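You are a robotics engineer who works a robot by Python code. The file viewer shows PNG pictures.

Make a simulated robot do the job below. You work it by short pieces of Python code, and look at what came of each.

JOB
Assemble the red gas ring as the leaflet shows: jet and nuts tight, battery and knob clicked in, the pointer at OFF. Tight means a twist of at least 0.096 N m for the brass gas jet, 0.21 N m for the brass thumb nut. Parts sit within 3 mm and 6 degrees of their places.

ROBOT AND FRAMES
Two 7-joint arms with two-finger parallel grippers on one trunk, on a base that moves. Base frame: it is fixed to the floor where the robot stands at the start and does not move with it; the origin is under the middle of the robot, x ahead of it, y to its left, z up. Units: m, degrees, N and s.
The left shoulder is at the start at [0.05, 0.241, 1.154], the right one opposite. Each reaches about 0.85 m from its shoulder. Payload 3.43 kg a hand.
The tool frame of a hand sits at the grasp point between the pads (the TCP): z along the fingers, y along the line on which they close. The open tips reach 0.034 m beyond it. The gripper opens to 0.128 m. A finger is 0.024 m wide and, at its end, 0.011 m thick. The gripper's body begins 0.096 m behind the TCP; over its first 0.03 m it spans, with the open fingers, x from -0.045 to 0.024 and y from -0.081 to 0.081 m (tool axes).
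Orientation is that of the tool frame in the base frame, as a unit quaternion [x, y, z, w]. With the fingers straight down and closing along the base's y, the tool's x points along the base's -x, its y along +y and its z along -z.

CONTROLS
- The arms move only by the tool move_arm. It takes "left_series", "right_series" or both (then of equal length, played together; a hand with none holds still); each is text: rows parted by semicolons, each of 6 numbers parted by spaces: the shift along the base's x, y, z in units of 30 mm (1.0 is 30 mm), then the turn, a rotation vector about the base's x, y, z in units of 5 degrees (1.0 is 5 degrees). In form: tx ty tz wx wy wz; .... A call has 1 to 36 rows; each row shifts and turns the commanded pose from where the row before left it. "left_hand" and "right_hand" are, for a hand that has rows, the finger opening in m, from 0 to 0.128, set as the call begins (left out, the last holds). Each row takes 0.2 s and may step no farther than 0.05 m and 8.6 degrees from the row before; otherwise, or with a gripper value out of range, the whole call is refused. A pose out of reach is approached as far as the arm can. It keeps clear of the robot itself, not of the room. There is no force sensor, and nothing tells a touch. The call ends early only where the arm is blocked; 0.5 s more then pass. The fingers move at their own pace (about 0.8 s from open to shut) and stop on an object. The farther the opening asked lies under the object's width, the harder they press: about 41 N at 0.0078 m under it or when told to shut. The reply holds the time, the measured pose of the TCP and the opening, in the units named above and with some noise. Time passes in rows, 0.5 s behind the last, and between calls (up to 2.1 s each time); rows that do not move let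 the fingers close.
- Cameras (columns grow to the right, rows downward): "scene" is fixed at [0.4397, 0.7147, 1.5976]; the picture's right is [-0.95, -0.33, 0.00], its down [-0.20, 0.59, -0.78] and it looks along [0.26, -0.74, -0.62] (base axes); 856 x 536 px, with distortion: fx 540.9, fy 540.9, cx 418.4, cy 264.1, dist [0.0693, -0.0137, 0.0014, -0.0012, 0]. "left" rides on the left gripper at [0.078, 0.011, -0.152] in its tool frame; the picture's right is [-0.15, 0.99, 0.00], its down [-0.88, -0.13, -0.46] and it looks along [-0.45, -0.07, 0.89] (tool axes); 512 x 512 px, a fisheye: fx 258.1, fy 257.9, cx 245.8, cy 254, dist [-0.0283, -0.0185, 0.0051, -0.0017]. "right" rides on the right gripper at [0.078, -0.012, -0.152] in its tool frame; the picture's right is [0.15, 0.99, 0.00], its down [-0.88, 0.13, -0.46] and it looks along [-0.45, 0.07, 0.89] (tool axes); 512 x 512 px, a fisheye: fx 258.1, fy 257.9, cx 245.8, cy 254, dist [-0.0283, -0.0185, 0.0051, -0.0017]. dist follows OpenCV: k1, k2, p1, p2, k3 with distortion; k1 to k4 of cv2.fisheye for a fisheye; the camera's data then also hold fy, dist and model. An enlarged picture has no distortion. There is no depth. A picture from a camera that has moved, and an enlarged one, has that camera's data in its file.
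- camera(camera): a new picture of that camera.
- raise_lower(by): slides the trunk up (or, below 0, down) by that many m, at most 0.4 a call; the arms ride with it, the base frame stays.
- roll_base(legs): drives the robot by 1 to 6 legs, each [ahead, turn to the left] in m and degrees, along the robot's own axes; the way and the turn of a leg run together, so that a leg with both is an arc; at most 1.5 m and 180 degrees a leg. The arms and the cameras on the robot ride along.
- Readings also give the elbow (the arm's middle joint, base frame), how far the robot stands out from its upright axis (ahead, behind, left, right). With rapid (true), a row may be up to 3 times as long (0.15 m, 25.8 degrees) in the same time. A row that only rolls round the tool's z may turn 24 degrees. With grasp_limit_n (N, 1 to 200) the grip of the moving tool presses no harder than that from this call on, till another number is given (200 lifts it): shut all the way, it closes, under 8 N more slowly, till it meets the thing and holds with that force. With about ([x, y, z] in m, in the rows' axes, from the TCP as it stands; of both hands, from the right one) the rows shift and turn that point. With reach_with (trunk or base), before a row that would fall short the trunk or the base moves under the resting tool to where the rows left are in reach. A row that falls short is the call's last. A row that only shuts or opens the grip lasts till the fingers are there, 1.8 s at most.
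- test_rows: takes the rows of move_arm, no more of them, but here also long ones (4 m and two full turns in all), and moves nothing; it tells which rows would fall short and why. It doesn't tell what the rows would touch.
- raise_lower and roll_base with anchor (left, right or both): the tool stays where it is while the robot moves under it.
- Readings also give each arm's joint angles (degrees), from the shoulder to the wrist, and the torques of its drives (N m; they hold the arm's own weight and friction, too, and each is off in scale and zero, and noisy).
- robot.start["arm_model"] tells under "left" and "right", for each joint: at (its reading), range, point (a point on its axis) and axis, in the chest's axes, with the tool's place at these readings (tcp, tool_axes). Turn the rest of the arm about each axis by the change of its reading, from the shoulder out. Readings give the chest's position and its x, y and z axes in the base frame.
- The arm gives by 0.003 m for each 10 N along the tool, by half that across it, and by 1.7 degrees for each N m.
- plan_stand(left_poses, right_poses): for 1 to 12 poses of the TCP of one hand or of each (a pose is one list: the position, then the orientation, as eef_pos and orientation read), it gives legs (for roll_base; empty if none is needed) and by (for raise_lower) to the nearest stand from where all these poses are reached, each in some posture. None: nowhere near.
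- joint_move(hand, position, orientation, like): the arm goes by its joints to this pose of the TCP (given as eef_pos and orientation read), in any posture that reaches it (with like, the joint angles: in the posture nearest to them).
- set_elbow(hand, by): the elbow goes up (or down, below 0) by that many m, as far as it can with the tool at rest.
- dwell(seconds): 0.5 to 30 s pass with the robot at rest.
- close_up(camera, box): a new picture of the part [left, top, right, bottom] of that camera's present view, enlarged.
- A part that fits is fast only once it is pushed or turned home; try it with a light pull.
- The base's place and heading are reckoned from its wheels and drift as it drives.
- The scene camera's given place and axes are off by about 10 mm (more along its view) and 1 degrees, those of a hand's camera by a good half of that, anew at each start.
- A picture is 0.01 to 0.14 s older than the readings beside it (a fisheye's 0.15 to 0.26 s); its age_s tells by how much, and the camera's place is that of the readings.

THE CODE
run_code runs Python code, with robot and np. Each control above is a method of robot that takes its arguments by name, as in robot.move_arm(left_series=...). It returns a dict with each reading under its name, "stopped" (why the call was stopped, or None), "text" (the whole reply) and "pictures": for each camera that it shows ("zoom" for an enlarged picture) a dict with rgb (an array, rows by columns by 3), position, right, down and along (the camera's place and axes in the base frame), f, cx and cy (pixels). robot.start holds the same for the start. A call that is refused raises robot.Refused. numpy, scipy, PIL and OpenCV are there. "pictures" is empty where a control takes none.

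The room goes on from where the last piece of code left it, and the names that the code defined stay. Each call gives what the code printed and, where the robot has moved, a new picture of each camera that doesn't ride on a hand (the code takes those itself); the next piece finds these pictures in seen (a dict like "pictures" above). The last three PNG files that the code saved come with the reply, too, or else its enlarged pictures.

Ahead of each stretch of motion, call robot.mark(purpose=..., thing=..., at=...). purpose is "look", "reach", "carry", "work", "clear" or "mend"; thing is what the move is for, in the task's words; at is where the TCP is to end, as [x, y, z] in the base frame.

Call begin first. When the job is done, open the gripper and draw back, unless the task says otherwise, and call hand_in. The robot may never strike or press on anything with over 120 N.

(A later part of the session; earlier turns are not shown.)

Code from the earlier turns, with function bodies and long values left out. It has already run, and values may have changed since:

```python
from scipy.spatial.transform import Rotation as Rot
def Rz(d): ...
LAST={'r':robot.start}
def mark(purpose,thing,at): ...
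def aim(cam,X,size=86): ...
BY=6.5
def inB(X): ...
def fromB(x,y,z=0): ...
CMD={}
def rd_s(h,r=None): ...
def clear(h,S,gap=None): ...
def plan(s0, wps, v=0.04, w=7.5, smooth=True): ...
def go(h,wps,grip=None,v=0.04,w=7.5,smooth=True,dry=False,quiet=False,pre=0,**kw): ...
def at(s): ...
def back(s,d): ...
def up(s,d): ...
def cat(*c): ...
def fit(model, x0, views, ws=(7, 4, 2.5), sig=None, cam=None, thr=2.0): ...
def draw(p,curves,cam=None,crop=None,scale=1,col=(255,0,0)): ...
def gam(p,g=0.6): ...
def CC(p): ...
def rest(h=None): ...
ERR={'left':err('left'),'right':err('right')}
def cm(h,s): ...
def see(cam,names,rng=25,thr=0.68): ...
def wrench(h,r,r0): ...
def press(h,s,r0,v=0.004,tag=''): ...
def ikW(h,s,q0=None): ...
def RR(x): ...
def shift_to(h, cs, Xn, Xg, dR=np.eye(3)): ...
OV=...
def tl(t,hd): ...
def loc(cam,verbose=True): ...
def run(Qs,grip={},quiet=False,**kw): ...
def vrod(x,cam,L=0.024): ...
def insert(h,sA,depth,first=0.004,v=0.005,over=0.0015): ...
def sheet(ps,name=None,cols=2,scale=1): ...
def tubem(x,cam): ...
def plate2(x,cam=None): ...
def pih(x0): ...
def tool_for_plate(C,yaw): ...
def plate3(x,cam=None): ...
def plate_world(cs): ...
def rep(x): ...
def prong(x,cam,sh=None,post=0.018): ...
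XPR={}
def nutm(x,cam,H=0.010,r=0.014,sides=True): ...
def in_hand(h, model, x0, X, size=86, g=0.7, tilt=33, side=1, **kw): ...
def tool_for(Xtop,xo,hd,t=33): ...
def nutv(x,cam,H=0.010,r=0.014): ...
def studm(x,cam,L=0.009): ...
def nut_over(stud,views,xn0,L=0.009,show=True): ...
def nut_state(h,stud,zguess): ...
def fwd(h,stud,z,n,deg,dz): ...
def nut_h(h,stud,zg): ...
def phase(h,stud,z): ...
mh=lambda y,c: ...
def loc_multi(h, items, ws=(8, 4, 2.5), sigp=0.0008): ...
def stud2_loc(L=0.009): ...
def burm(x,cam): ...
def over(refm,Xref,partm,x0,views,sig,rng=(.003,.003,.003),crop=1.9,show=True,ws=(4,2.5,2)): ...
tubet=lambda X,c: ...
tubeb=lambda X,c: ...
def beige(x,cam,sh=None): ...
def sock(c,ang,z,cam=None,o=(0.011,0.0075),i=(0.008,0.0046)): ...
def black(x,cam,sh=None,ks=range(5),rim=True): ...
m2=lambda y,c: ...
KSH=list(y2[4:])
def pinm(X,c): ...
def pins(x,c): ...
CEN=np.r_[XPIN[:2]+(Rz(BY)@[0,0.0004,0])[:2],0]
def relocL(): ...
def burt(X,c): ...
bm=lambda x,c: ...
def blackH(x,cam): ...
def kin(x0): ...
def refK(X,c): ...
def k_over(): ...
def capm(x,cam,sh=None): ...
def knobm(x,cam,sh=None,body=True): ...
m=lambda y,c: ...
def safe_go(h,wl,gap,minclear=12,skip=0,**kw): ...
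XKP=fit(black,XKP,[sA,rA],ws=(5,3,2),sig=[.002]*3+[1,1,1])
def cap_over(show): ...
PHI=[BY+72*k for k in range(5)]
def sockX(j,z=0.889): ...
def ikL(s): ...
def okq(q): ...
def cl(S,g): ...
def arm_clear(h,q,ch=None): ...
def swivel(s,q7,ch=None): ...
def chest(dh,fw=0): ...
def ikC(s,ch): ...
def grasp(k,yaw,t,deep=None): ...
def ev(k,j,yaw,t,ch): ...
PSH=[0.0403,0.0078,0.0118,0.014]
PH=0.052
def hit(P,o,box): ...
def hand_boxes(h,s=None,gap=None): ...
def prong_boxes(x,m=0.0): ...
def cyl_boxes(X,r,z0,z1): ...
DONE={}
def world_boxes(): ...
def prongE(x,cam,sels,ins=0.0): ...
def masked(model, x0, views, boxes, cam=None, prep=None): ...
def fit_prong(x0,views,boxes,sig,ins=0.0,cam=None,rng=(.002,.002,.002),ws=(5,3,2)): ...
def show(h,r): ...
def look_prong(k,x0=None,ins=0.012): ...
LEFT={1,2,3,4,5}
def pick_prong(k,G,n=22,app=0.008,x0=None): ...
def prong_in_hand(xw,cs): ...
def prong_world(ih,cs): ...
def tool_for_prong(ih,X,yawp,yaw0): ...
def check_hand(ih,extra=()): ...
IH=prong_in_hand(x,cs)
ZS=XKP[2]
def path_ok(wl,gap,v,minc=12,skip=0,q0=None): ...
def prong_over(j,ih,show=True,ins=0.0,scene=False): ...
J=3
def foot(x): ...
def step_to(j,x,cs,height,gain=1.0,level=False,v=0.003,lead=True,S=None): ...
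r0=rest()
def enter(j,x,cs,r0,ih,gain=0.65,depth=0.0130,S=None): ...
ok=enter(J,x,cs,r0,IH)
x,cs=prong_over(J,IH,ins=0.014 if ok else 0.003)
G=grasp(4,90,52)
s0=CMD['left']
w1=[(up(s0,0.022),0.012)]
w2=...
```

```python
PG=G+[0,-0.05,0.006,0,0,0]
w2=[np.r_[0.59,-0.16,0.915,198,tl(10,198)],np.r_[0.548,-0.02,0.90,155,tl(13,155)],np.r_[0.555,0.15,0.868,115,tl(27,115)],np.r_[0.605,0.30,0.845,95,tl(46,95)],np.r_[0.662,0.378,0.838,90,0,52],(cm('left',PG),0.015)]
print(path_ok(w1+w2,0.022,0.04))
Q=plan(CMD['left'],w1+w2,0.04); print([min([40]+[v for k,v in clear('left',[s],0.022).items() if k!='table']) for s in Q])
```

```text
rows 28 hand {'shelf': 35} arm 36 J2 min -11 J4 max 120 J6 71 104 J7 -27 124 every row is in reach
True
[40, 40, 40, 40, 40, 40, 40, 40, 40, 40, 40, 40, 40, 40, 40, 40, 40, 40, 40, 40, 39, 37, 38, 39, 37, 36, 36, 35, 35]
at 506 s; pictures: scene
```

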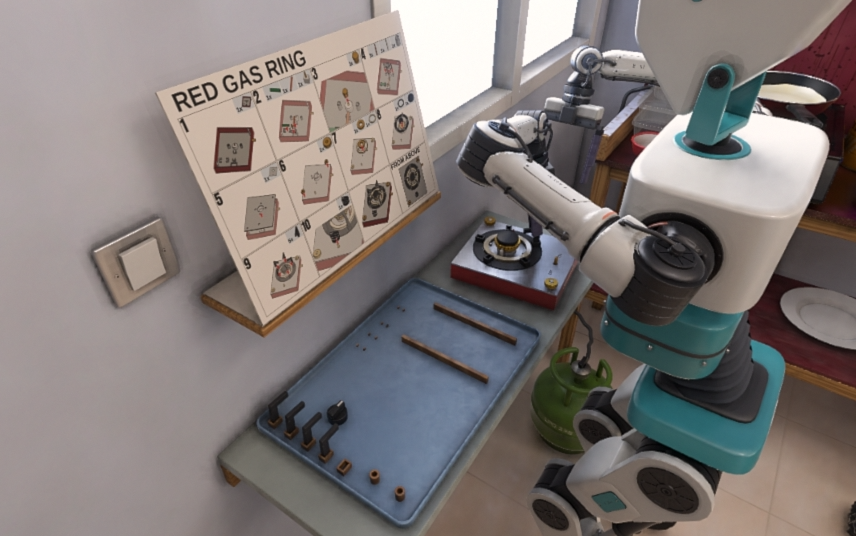

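```python
w1=[(up(s0,0.03),0.013)]
mark('reach','prong',at(G))
go('left',w1+w2,v=0.04,pre=2,grip=0.022); rest()
def check_done(js,show=True):
    global XKP
    see('right',['stud2'],thr=0.6); loc('right',verbose=False); OV.clear()
    sA=gam(aim('scene',CEN+[0,0,0.86],90),.6); rA=gam(aim('right',CEN+[0,0,0.86],120),.6); occ=hand_boxes('right')+hand_boxes('left')
    m,c2=masked(lambda y,c,ex:black(y,c),XKP,[sA,rA],occ+world_boxes()); y=fit(m,XKP,[sA,rA],ws=(5,3,2),cam=c2,sig=[.002,.002,.0003,1,.3,.3]); print('ring',inB(y[:3]),'yaw',round(y[3]-BY-72,2),fit.info)
    XKP=y
    for j in range(5): PHI[j]=XKP[3]-72+72*j
    cur={}; 
    for j in js:
        x0=DONE.pop(j); x,_=fit_prong(x0,[sA,rA],occ+world_boxes(),[.002,.002,.001,3,3,3],ins=0.015,ws=(6,4,2.5)); DONE[j]=x
        N=np.r_[fromB(0,0)+Rz(BY+72*j)@[0.07,0,0.8892]]; F=Rz(-(BY+72*j)); n=F@RR(x)[:,2]
        print('prong',j,'top from its place (rad,tan,up)',np.round(F@(x[:3]-N)*1000,1),'lean (rad,tan)',np.round(np.degrees(n[:2]),1),'yaw',round((x[3]-BY-72*j)%360-180,1),fit.info)
    if show: sheet([draw(p,cat(*[prongE(DONE[j],CC(p),prongE(DONE[j],CC(p),None,.015),.015) for j in js]),crop=500) for p in(sA,rA)],cols=2,scale=1.6)
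check_done([3])
cs,ims=look_prong(4); sheet(ims,cols=2)
```

```text
left t 512.4 stopped None 
 cmd [ 0.6764  0.3979  0.8344 90.      0.     52.    ] 
 rd  [ 0.6745  0.3985  0.8342 89.7906 -0.0987 51.9655] gap 0.0223 
 q [102.7, 43.6, -137.0, 105.0, -113.9, 98.1, -23.6] elbow [0.5406 0.3779 1.1914]
0.96 [2 4] stud2 280.5 256.2 r 2.99 (44, 0.06)
ring [ -0.9  -0.6 850.2] yaw -0.05 (267, 0.33)
prong 3 top from its place (rad,tan,up) [ 0.6  0.4 -0.1] lean (rad,tan) [ 0.1 -0.2] yaw 0.0 (158, 0.3)
scene: moved [-0.9  0.3 -0.   0.4 -1.5 -2.9] (92, 0.39)
hand: seen off [-2.1  0.8  0.2  0.1 -0.2 -0.6] (95, 0.16)
true-cmd [ 0.6 -0.4 -0.1 -0.4  0.1  0.2]
at 513 s; pictures: scene, v102.png, v103.png
```

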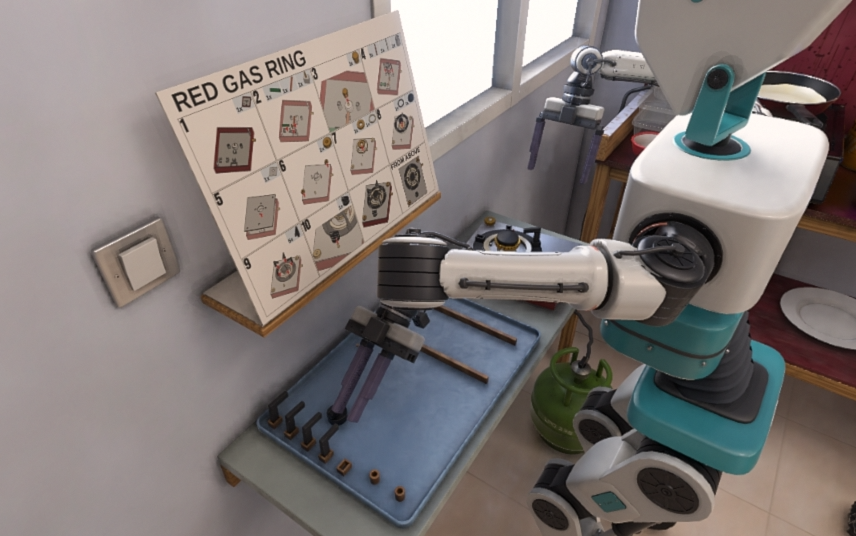

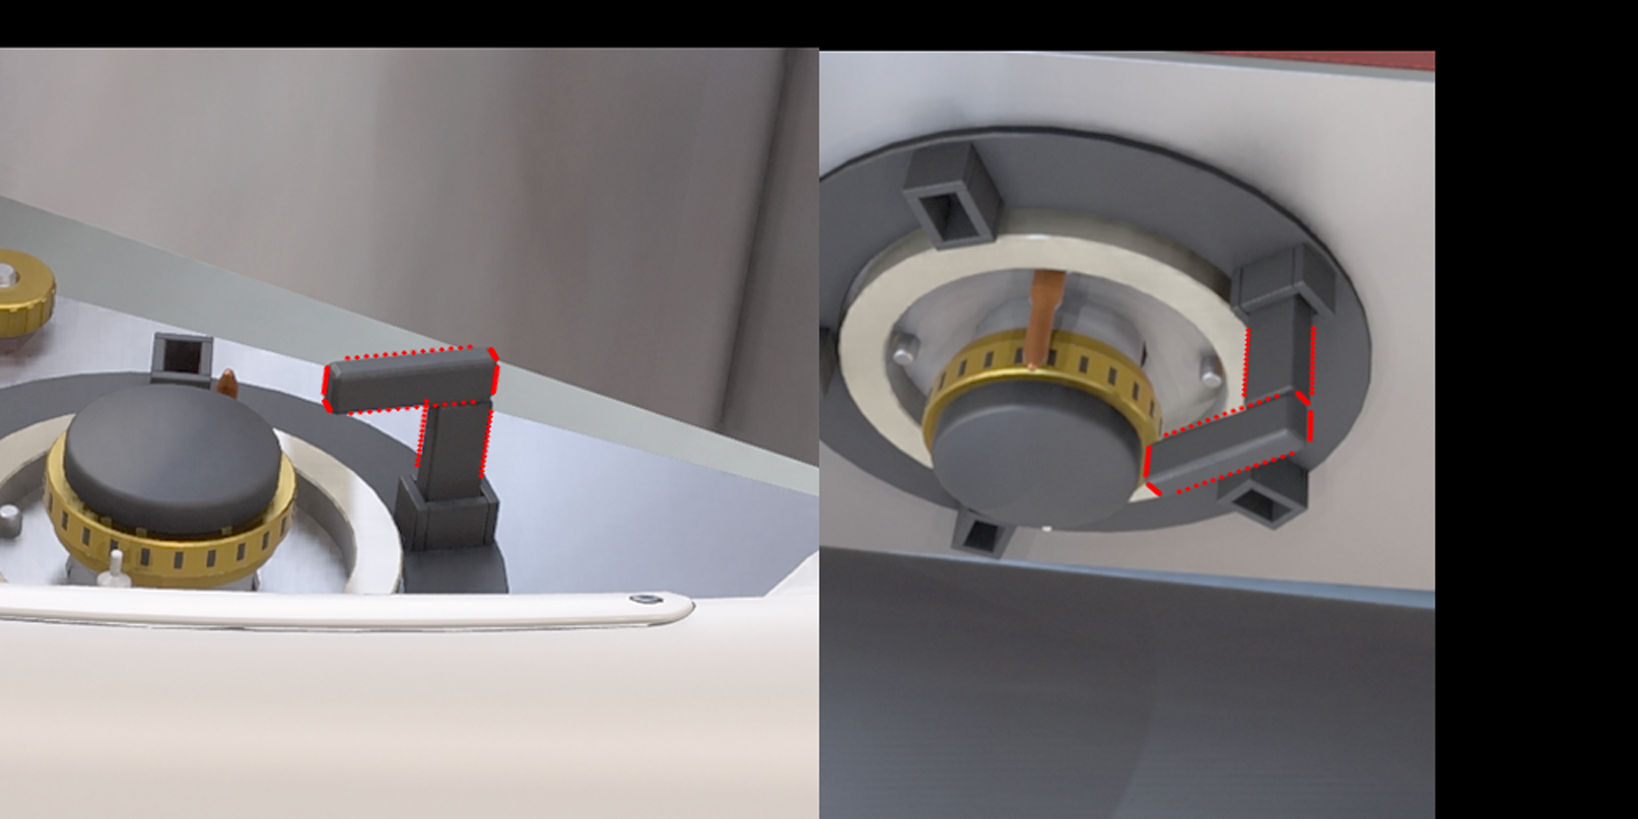

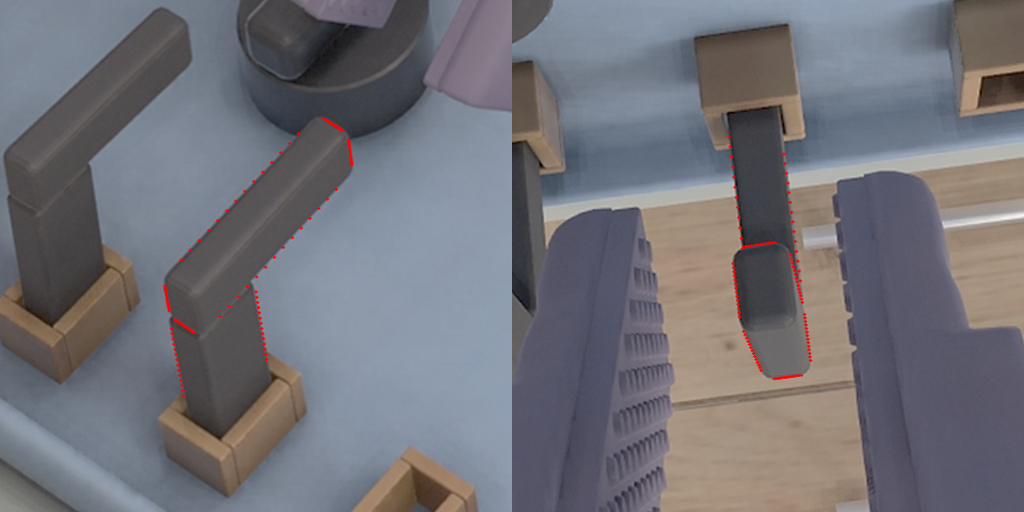

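```python
print(arm_clear('left',LAST['r']['left_joint angles']))
cs,r0,ims=pick_prong(4,G); print(arm_clear('left',LAST['r']['left_joint angles']))
IH=prong_in_hand(XPR[4],cs); LEFT.discard(4); J=4
mark('carry','prong',at(tool_for_prong(IH,sockX(J),PHI[J]+180,-65)))
s=CMD['left']; r=go('left',[(up(s,0.014),0.007),(s+[-0.012,-0.004,0.02,0,0,0],0.012)],quiet=True); r=rest(); print(wrench('left',r,r0),arm_clear('left',r['left_joint angles']))
x,cs,im2=check_hand(IH,['scene']); sheet(ims+im2,cols=4,scale=0.9)
```

```text
({'shelf': 31}, array([0.5414, 0.3769, 1.1895]))
scene: moved [-0.6  0.1 -0.   0.8  0.7  0. ] (59, 0.2)
hand: seen off [-0.7  2.4  0.4  0.2 -0.2 -0.4] (82, 0.12)
true-cmd [ 0.9 -1.8  2.1 -0.6  0.   0. ]
off [ 0.2 -1.4  2.2]
gap 0.0069
({}, array([0.5078, 0.4123, 1.1731]))
[ 0.1 -0.2  0.5] ({'shelf': 37}, array([0.4975, 0.4204, 1.1811]))
in hand moved [-0.1 -1.5  0.5  0.1 -0.2 -0.1] (142, 0.27) pose [-90.1   0.4  -0.2]
at 519 s; pictures: scene, v104.png
```

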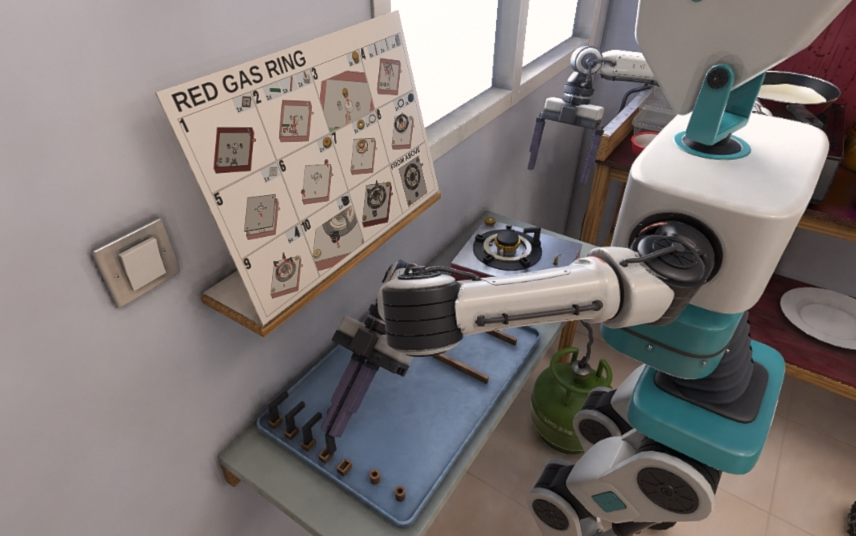

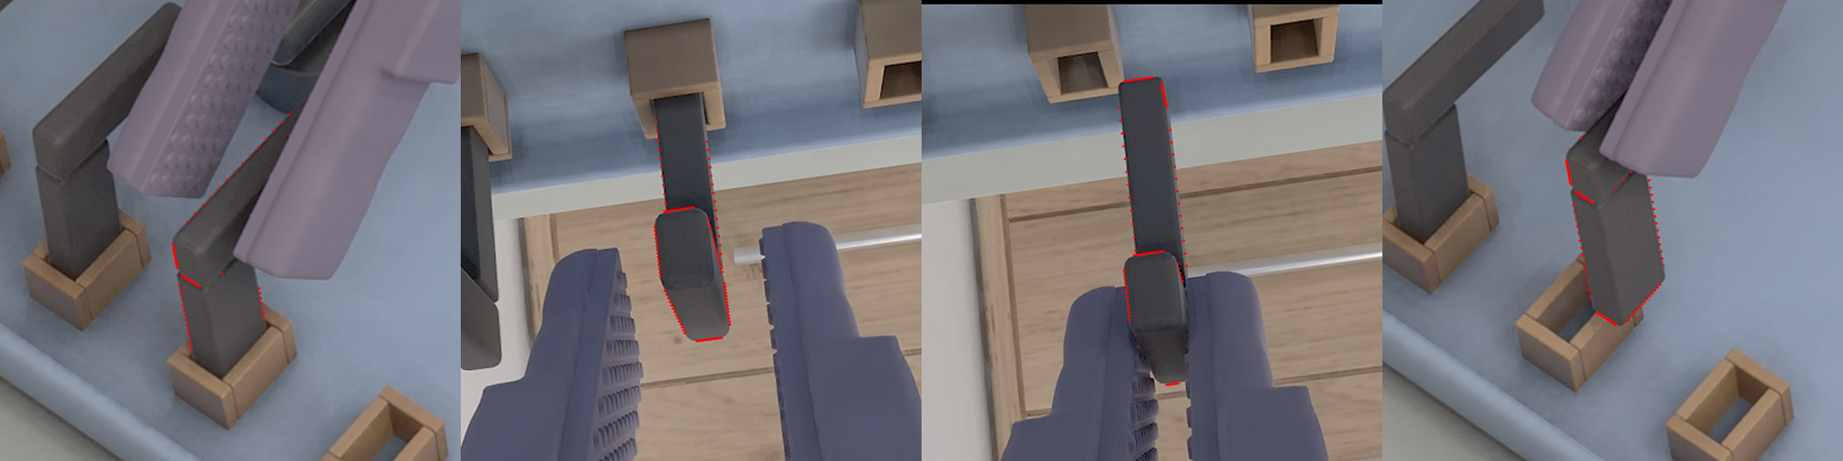

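```python
IH=prong_in_hand(x,cs); ERR['left'][:3]=[-0.0005,-0.0005,0.0012]
sN=tool_for_prong(IH,sockX(J,ZS+PH+0.007),PHI[J]+180,-65); print(sN)
def wp(wa,wb,z,yaw,t): return np.r_[np.array([wa,wb])+0.27*np.sin(np.radians(t))*np.array([np.cos(np.radians(yaw)),np.sin(np.radians(yaw))]),z,yaw,tl(t,yaw)]
wl=[wp(0.635,0.205,0.862,84,52),wp(0.595,0.165,0.885,58,52),wp(0.565,0.13,0.90,28,52),wp(0.555,0.085,0.91,0,52),wp(0.572,0.02,0.918,-30,52),wp(0.598,-0.04,0.915,-57,52),(cm('left',sN),0.012)]
print(np.round(wl[:-1],3))
if path_ok(wl,0.008,0.035):
    go('left',wl,v=0.035,w=7); rest(); x,cs=prong_over(J,IH)
```

```text
[  0.693   -0.243    0.9044 -65.8063  21.4936 -46.9556]
[[  0.657   0.417   0.862  84.      5.435  51.715]
 [  0.708   0.345   0.885  58.     27.556  44.099]
 [  0.753   0.23    0.9    28.     45.913  24.413]
 [  0.768   0.085   0.91    0.     52.      0.   ]
 [  0.756  -0.086   0.918 -30.     45.033 -26.   ]
 [  0.714  -0.218   0.915 -57.     28.321 -43.611]]
rows 32 hand {'shelf': 25} arm 38 J2 min 18 J4 max 134 J6 37 107 J7 -129 -32 every row is in reach
left t 526.5 stopped None 
 cmd [  0.6935  -0.2425   0.9032 -65.8063  21.4936 -46.9556] 
 rd  [  0.6931  -0.2428   0.903  -65.84    21.2848 -46.9841] gap 0.0069 
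 q [102.3, 11.7, -118.4, 108.2, -145.0, 26.0, -105.0] elbow [0.6051 0.2167 1.2116]
0.96 [2 3] stud2 280.1 256.4 r 3.0 (42, 0.06)
left ring seen off [ 0.1 -0.7 -0.3] yaw 0.16 (153, 0.21)
right ring seen off [ 0.1  0.6 -0.5] yaw 0.1 (154, 0.28)
foot - socket (radial, tangential, up): by hand [-0.9 -0.   6.3] fitted [-0.8  0.1  6. ] yaw off -0.8 tilt [ 0.4 -0.6] (137, 0.29)
at 527 s; pictures: scene, v105.png
```

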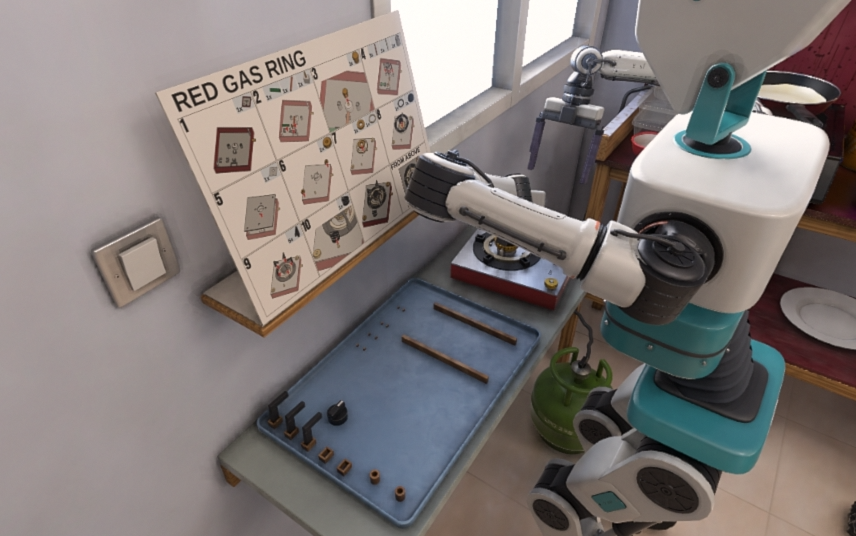

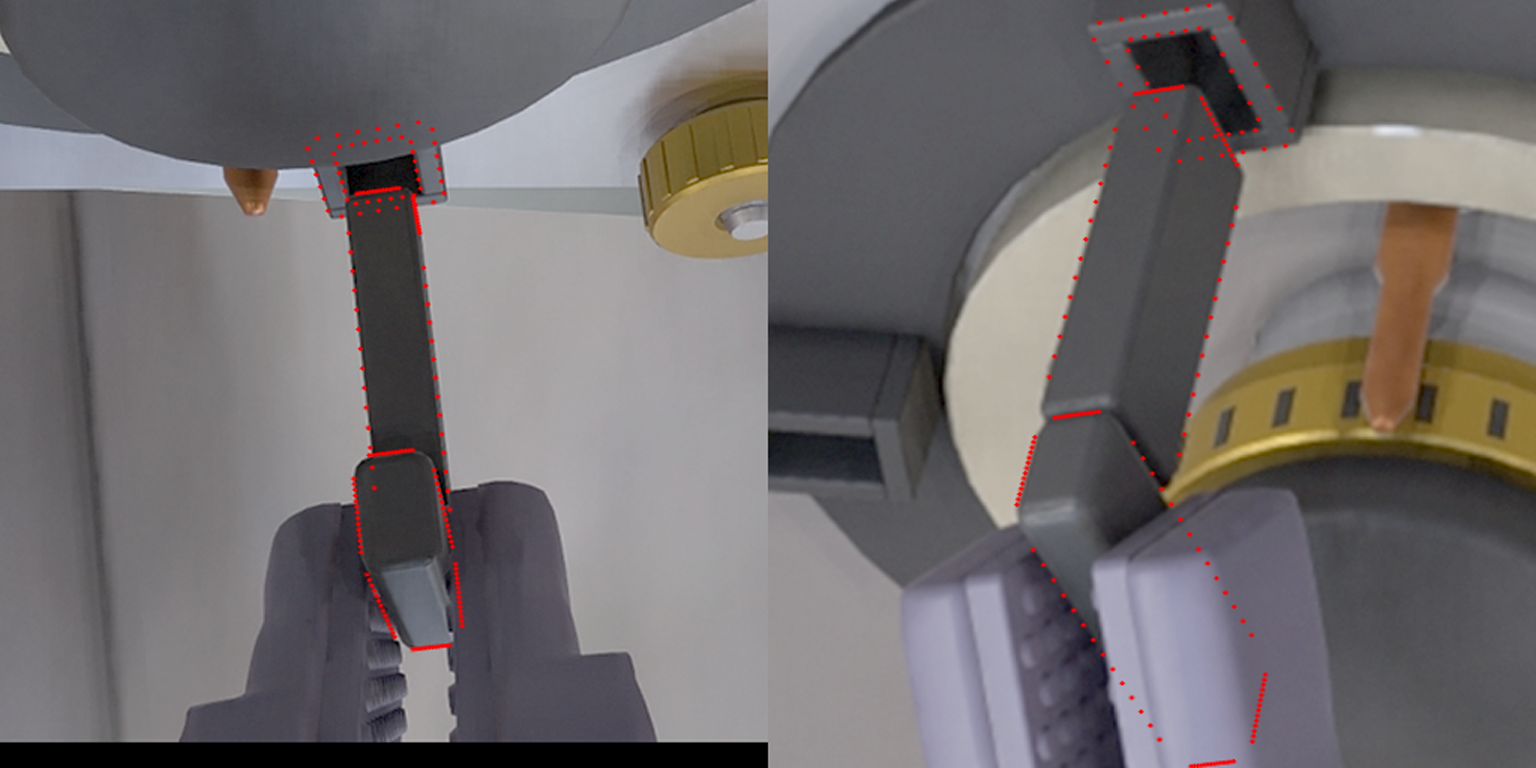

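```python
import inspect
mark('carry','prong',at(np.r_[CMD['left'][:2],CMD['left'][2]-0.019,CMD['left'][3:]]))
step_to(J,x,cs,0.0018,lead=False); r0=rest(); x,cs=prong_over(J,IH)
```

```text
0.96 [3 3] stud2 280.4 256.3 r 2.98 (45, 0.07)
left ring seen off [ 0.2 -0.3  0.3] yaw 0.19 (134, 0.23)
right ring seen off [ 0.1  0.5 -0.4] yaw 0.03 (135, 0.37)
foot - socket (radial, tangential, up): by hand [ 0.  -0.5  2.2] fitted [-0.2 -0.2  1.4] yaw off -0.5 tilt [ 1.1 -0.4] (125, 0.28)
at 529 s; pictures: scene, v106.png
```

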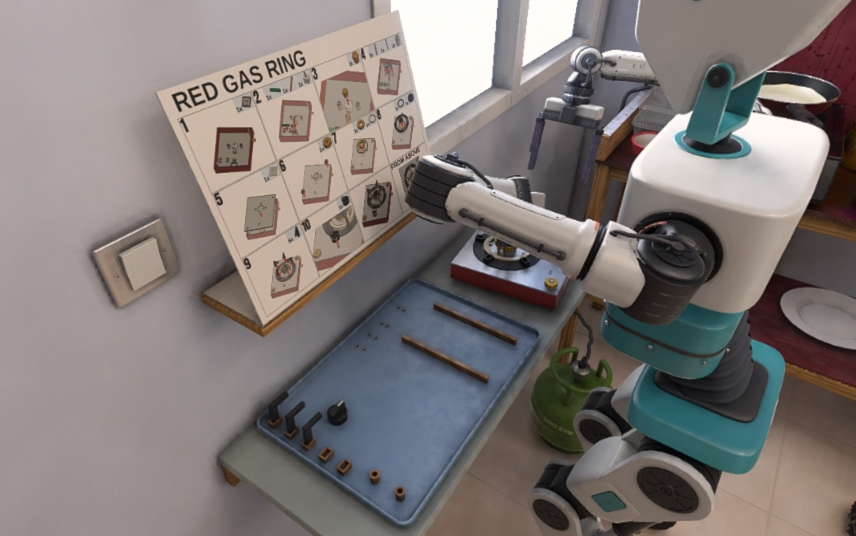

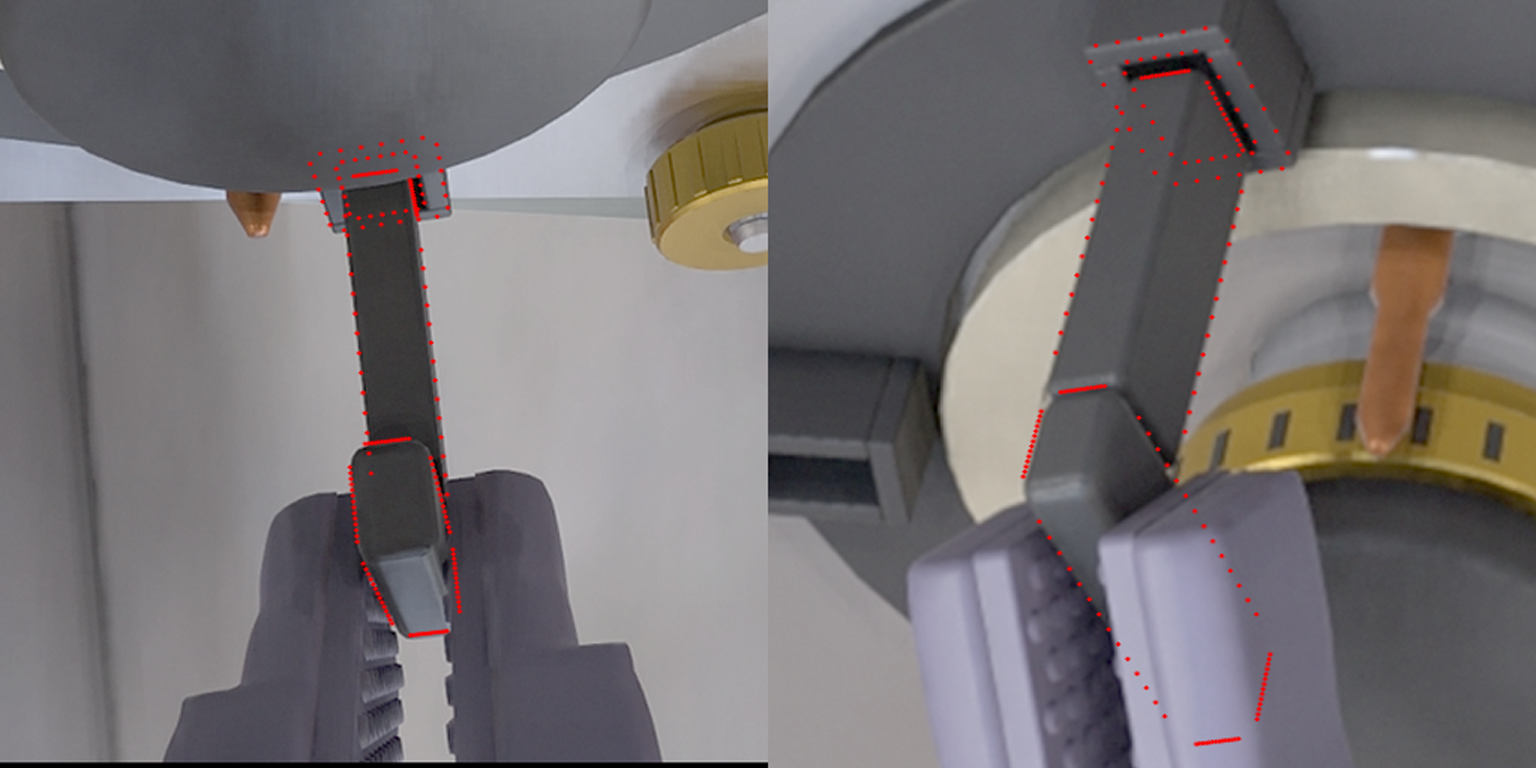

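```python
mark('work','prong',at(up(CMD['left'],-0.015)))
ok=enter(J,x,cs,r0,IH); print(ok)
x,cs=prong_over(J,IH,ins=0.014)
```

```text
enter F [ 1.6 -2.2 -6.6] lag 2.7
caught
False
0.97 [2 2] stud2 279.3 255.3 r 2.98 (42, 0.07)
left ring seen off [-0.2 -0.8  0.3] yaw 0.11 (141, 0.21)
right ring seen off [ 0.4  1.1 -1.2] yaw 0.16 (117, 0.33)
foot - socket (radial, tangential, up): by hand [ 1.1 -0.2  0.7] fitted [ 0.2  0.4 -0.2] yaw off -1.0 tilt [ 1.2 -0.9] (105, 0.26)
at 530 s; pictures: scene, v107.png
```

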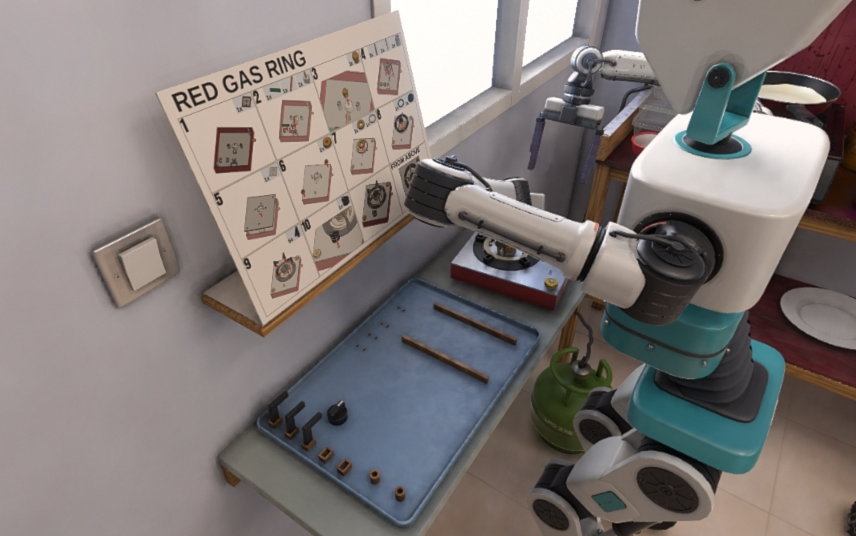

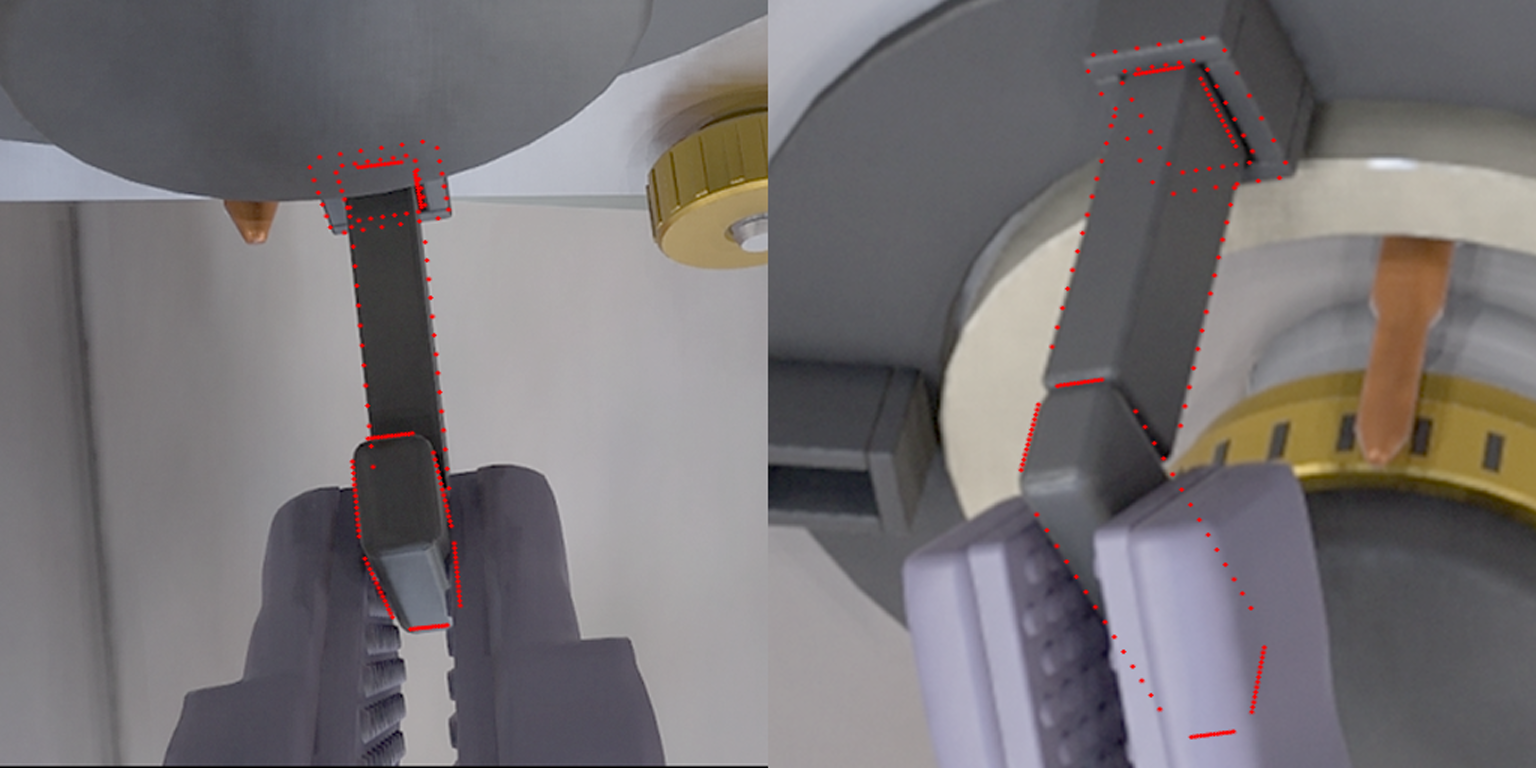

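```python
S=sockX(J,ZS)
a=gam(aim('right',S,40),.45); b=gam(aim('left',S,60),.45)
sheet([a['rgb'],b['rgb']],cols=2,scale=1.5) if False else None
print(KSH,PSH)
from PIL import Image
Image.fromarray(np.hstack([np.array(Image.fromarray(p['rgb']).resize((768,768),Image.BICUBIC)) for p in (a,b)])).save('m1.png')
```

```text
[0.082, np.float64(0.06984635333739264), 0.0135, np.float64(0.010449011349885177), np.float64(0.007335605269645235), np.float64(0.007615289760749876), np.float64(0.004603389457354017)] [0.0403, 0.0078, 0.0118, 0.014]
at 530 s; pictures: m1.png
```

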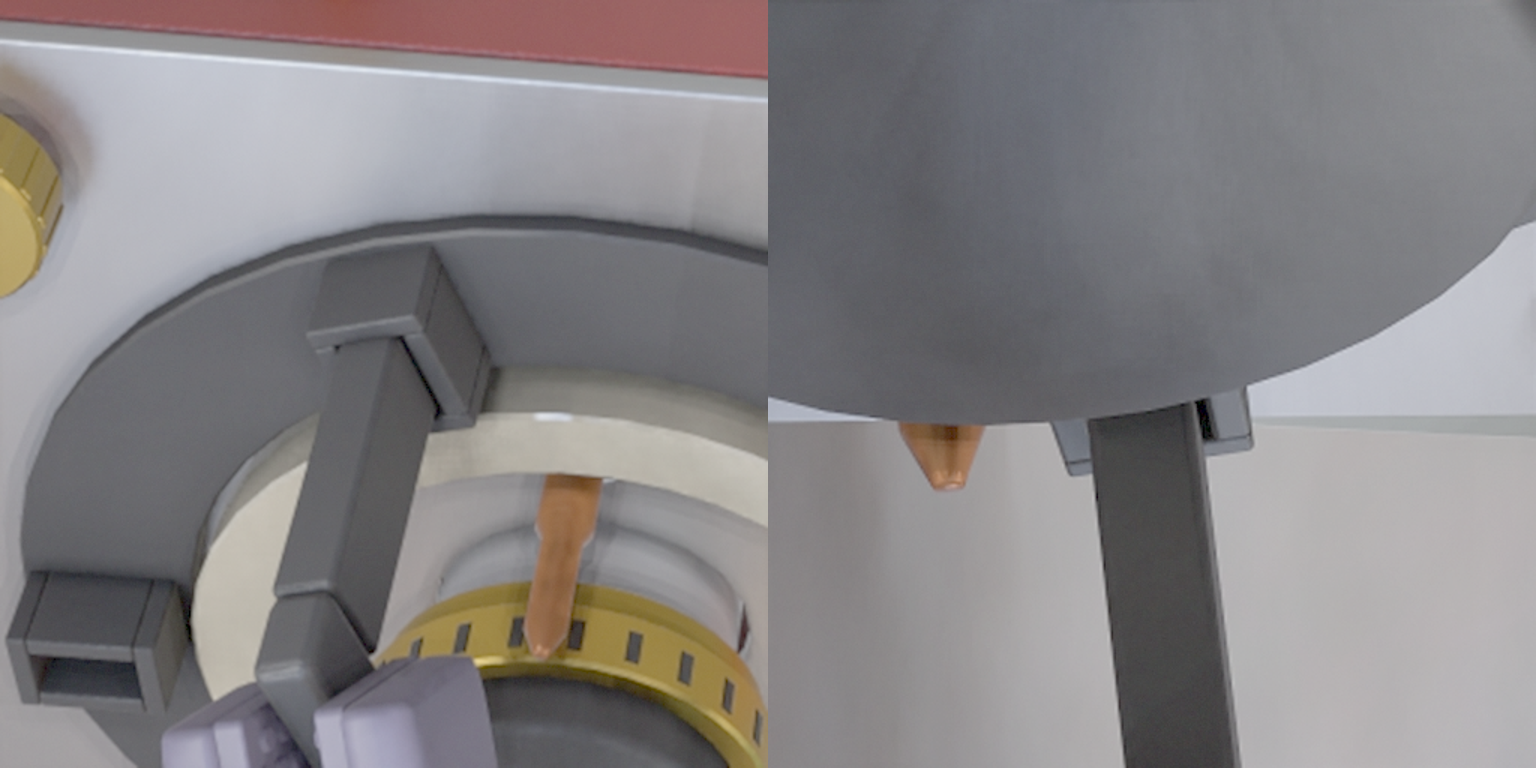

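```python
mark('mend','prong',at(up(CMD['left'],0.0)))
rad=Rz(PHI[J])@[1,0,0]
e0=(rd_s('left',r0)-CMD['left'])[2]
s1=CMD['left']+np.r_[-rad*0.0003+[0,0,0.0022],0,0,0]
s2=s1+np.r_[-rad*0.0008,0,0,0]
s3=up(s2,-0.0022)
r=go('left',[(s1,0.0015),(s2,0.0006),(s3,0.0015)],quiet=True,smooth=False); r=rest()
print(wrench('left',r,r0), (rd_s('left',r)-CMD['left'])*1000)
x,cs=prong_over(J,IH,ins=0.014)
```

```text
[-0.1 -0.1 -0.4] [  -0.2011   -1.006    -0.3824 -115.9733 -337.6701 -274.1671]
0.98 [2 2] stud2 280.6 256.1 r 2.99 (46, 0.06)
left ring seen off [ 0.3 -0.9 -0.2] yaw 0.07 (138, 0.29)
right ring seen off [ 0.2  1.4 -1.1] yaw 0.01 (136, 0.24)
foot - socket (radial, tangential, up): by hand [-0.7  0.5 -2.5] fitted [-0.6  0.8 -3. ] yaw off -0.7 tilt [ 0.6 -0.7] (98, 0.35)
at 532 s; pictures: scene, v108.png
```

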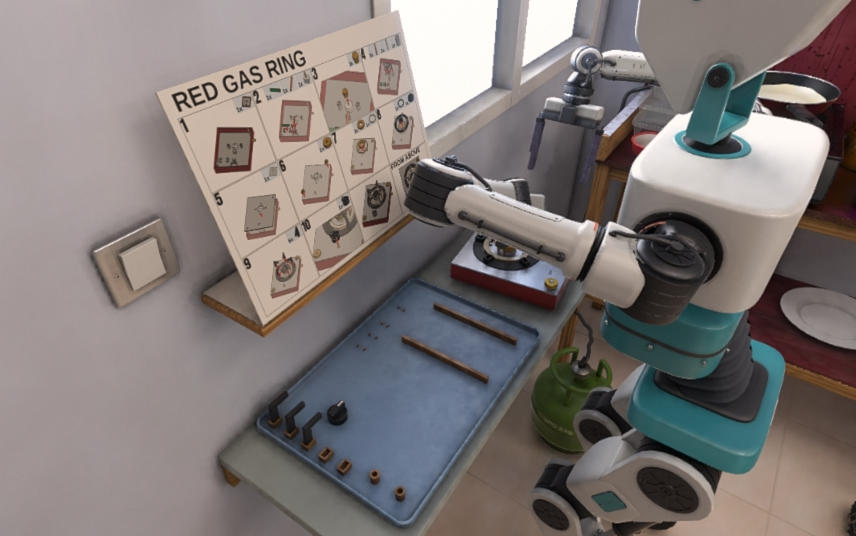

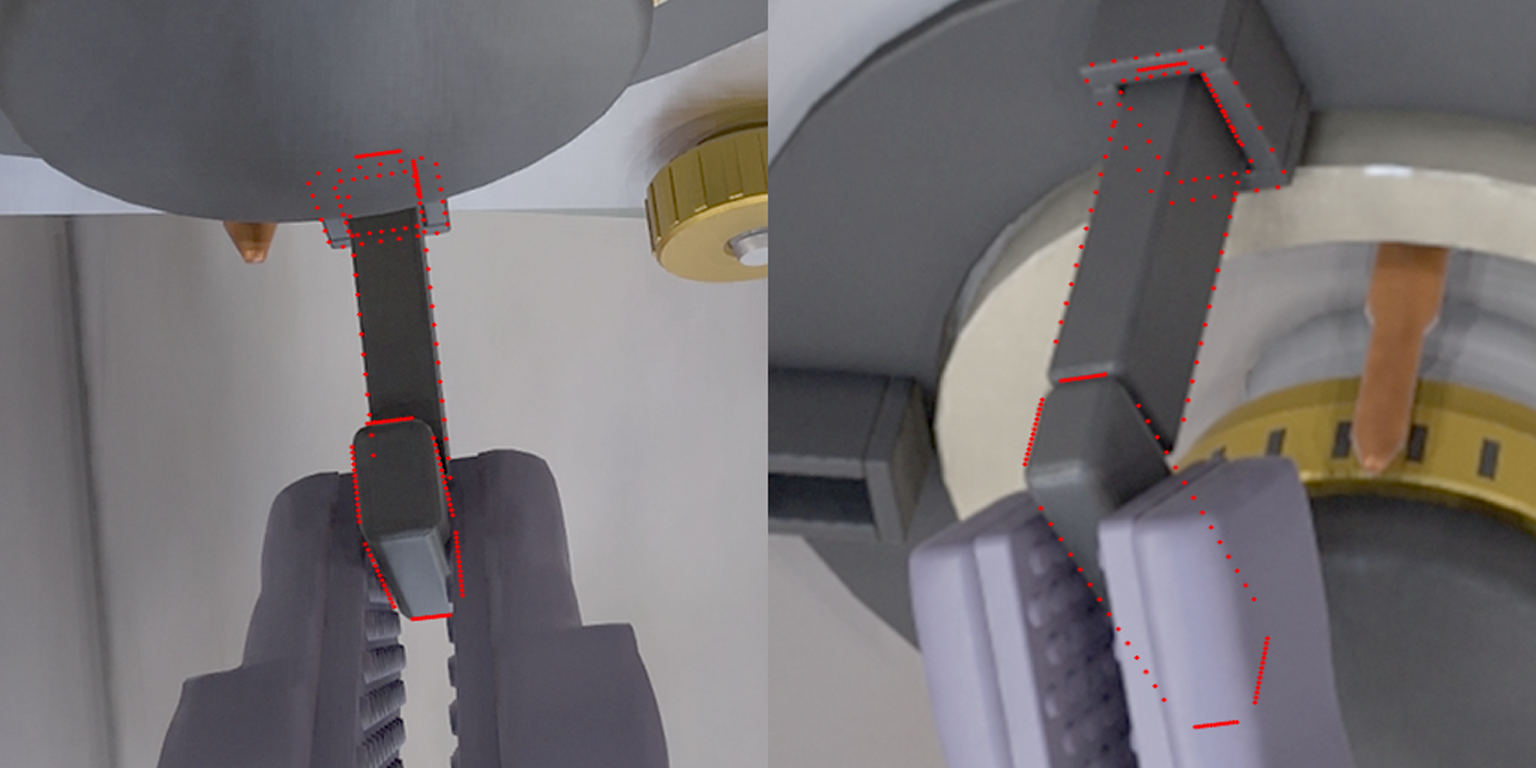

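```python
tan=Rz(PHI[J])@[0,1,0]
s=CMD['left']+np.r_[rad*0.0002-tan*0.0004+[0,0,-0.0118],0,0,0]
mark('work','prong',at(s))
r=go('left',[s],v=0.0035,quiet=True); r=rest()
print(wrench('left',r,r0), (rd_s('left',r)-CMD['left'])[:3]*1000)
x,cs=prong_over(J,IH,ins=0.014)
```

```text
[-0.4 -0.6 -3.7] [-1.9826 -0.7276  2.0911]
0.98 [2 2] stud2 279.7 255.6 r 2.99 (48, 0.08)
left ring seen off [-1.  -0.4  0.3] yaw 0.13 (130, 0.27)
right ring seen off [ 0.2  1.2 -1. ] yaw 0.06 (112, 0.3)
foot - socket (radial, tangential, up): by hand [  0.1  -0.3 -12.4] fitted [ -0.6   0.2 -12.9] yaw off -0.8 tilt [ 1.2 -0.9] (96, 0.37)
at 534 s; pictures: scene, v109.png
```

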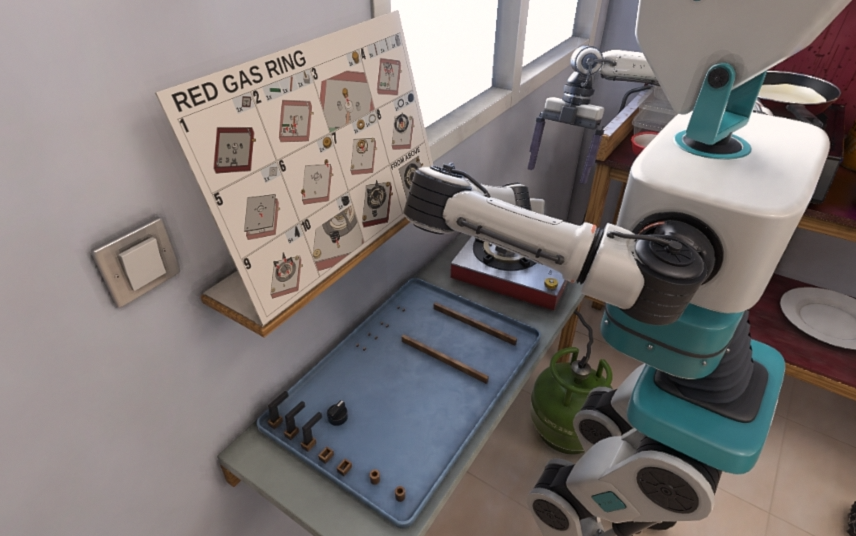

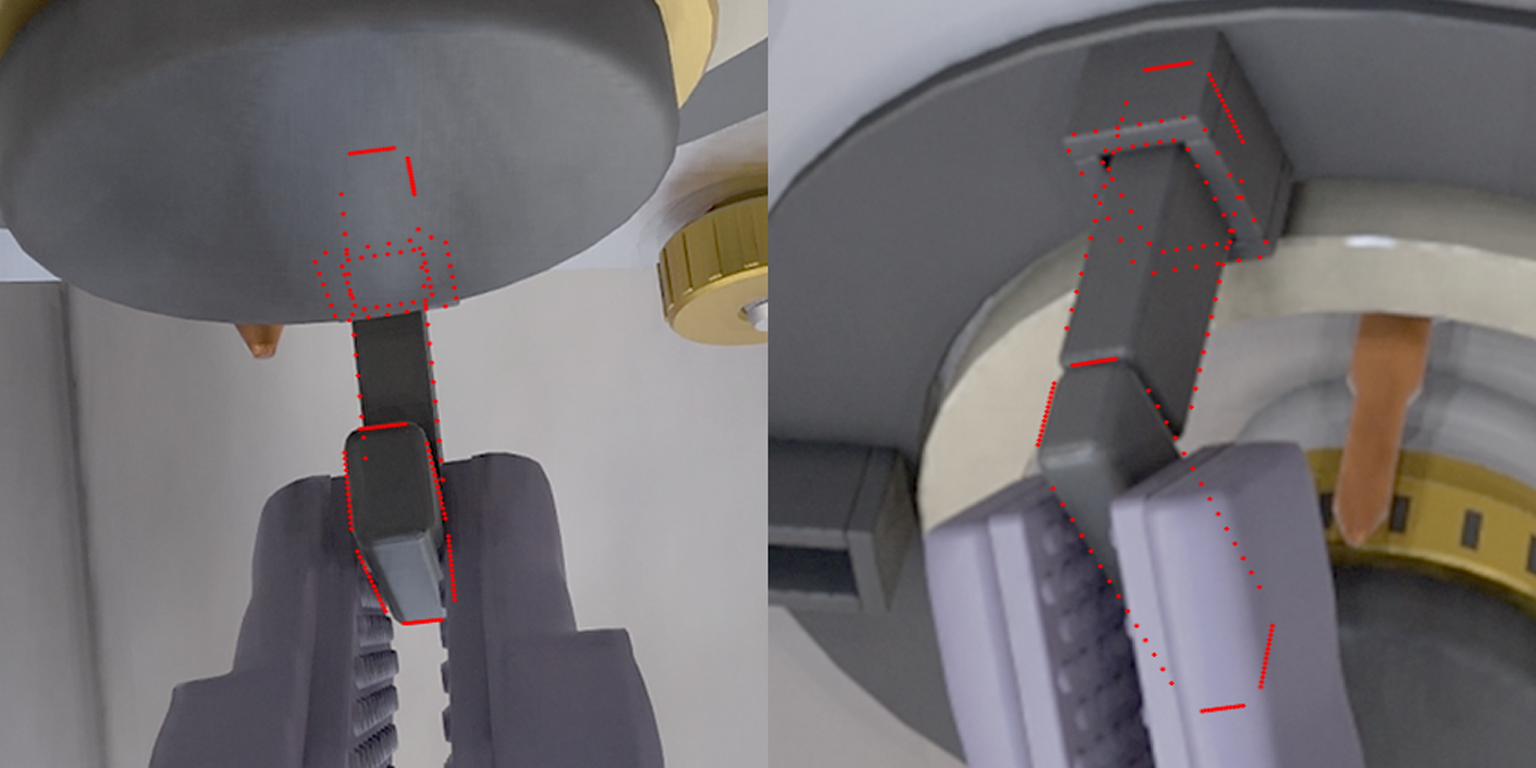

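```python
DONE[J]=x.copy()
print(CMD['left'],LAST['r']['left_joint angles'],LAST['r']['left_elbow'] if 'left_elbow' in LAST['r'] else LAST['r'].keys())
print('prev wl',[np.round(w if not isinstance(w,tuple) else w[0],3) for w in wl])
G=grasp(3,-90,30); print(G, XPR[3], LEFT)
```

```text
[  0.6932  -0.2427   0.8826 -65.8063  21.4936 -46.9556] [98.2, 12.0, -118.0, 107.2, -148.7, 26.9, -104.9] [0.6431, 0.0559, 1.1896]
prev wl [array([ 0.657,  0.417,  0.862, 84.   ,  5.435, 51.715]), array([ 0.708,  0.345,  0.885, 58.   , 27.556, 44.099]), array([ 0.753,  0.23 ,  0.9  , 28.   , 45.913, 24.413]), array([ 0.768,  0.085,  0.91 ,  0.   , 52.   ,  0.   ]), array([  0.756,  -0.086,   0.918, -30.   ,  45.033, -26.   ]), array([  0.714,  -0.218,   0.915, -57.   ,  28.321, -43.611]), array([  0.694,  -0.243,   0.903, -65.806,  21.494, -46.956])]
[  0.7163   0.4446   0.8269 -90.       0.     -30.    ] [  0.7163   0.4476   0.8369 -89.5423   3.8244  -0.5854] {1, 2, 3}
at 534 s; pictures: none, as the robot has not moved
```

```python
c=CMD['left']
ERRn=np.array([0,0,0.0008,0,0,0])
pre=back(G-ERRn,0.028)
wl=[(up(c,0.002),0.001),(up(c,0.03),0.015),wp(0.595,0.10,0.93,-75,42),wp(0.60,0.36,0.905,-85,33),wp(0.665,0.56,0.885,-90,30),(back(G-ERRn,0.055),0.03),(pre,0.02)]
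print([np.round(w if not isinstance(w,tuple) else w[0],3) for w in wl])
print(path_ok(wl,0.022,0.042,skip=5))
```

```text
[array([  0.693,  -0.243,   0.885, -65.806,  21.494, -46.956]), array([  0.693,  -0.243,   0.913, -65.806,  21.494, -46.956]), array([  0.642,  -0.075,   0.93 , -75.   ,  10.87 , -40.569]), array([  0.613,   0.214,   0.905, -85.   ,   2.876, -32.874]), array([  0.665,   0.425,   0.885, -90.   ,   0.   , -30.   ]), array([  0.716,   0.472,   0.874, -90.   ,   0.   , -30.   ]), array([  0.716,   0.459,   0.85 , -90.   ,   0.   , -30.   ])]
rows 26 hand {'shelf': 6, 'leaf1': 8, 'leaf2': 38} arm 23 J2 min 15 J4 max 130 J6 29 113 J7 -172 -116 left hand would fall short: row 10, 11, 12, 13, 14, 15, 16, 17, 18, 19, 20, 21, 22, 23, 24 (row 10: joint 7 at its end (1 is at the shoulder); short by 0.01 m and 2.0 degrees; another posture of the arm reaches the last pose; with reach_with the robot looks for a place from which the rows are in reach)
False
at 534 s; pictures: scene
```

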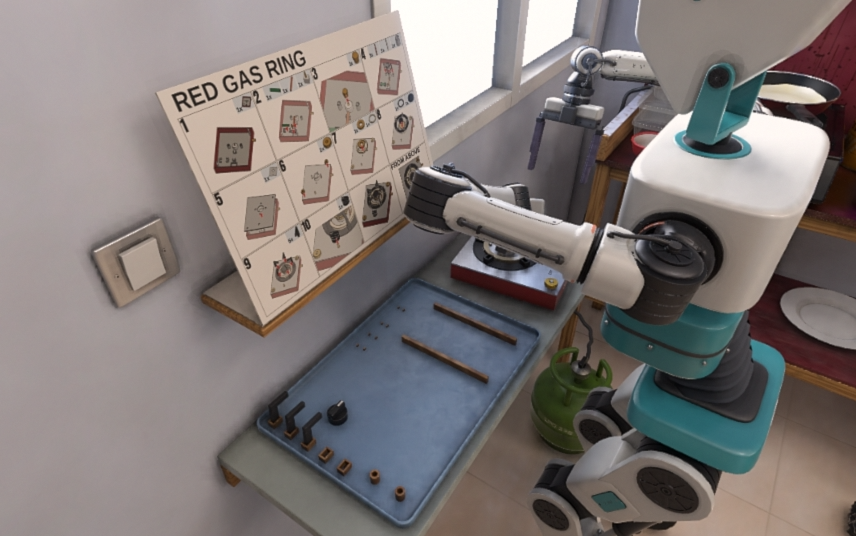

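```python
q0=np.array(LAST['r']['left_joint angles'])
def seq(states,gap,q=None):
    q=q0.copy() if q is None else q
    for s in states:
        q,e,_=ikW('left',s,q)
    return q,e
for yaw,t in[(90,-25),(90,-30),(90,-35),(90,-40),(270,30),(270,25)]:
    G=grasp(3,yaw,t)
    P=plan(CMD['left'],[up(CMD['left'],0.04),np.r_[0.6,0.2,0.92,(yaw-66)/2,0,0],np.r_[0.62,0.44,0.88,G[3:]],G],0.04,7.5)
    q,e=seq(P,0.022)
    print(yaw,t,'clear',clear('left',np.array([G,up(G,0.016)]),0.022),'q',q.round(0),'err',np.round(e,4),arm_clear('left',q)[0], 'lifted',arm_clear('left',ikW('left',up(G,0.016),q)[0])[0])
```

```text
90 -25 clear {'shelf': 1, 'leaf1': 13} q [  71   69  -78   52  -68   89 -108] err 0.0 {'shelf': 17, 'leaf1': 23} lifted {'shelf': 19, 'leaf1': 21}
90 -30 clear {'shelf': 1, 'leaf1': 19} q [  71   66  -78   43  -63   92 -114] err 0.0 {'shelf': 32, 'leaf1': 38} lifted {'shelf': 34, 'leaf1': 38}
90 -35 clear {'shelf': 3, 'leaf1': 21} q [  71   62  -79   32  -59   97 -120] err 0.0 {} lifted {}
90 -40 clear {'shelf': 8, 'leaf1': 26} q [  72   51  -80    8  -58  106 -131] err 0.0026 {'shelf': 38} lifted {'shelf': 40}
270 30 clear {'shelf': 31, 'leaf1': 36} q [ 69  66 -74  43 -66  93  67] err 0.0 {'shelf': 33} lifted {'shelf': 35, 'leaf1': 40}
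270 25 clear {'shelf': 12, 'leaf1': 13} q [ 68  69 -72  52 -70  90  73] err 0.0 {'shelf': 19, 'leaf1': 24} lifted {'shelf': 13, 'leaf1': 15}
at 534 s; pictures: none, as the robot has not moved
```

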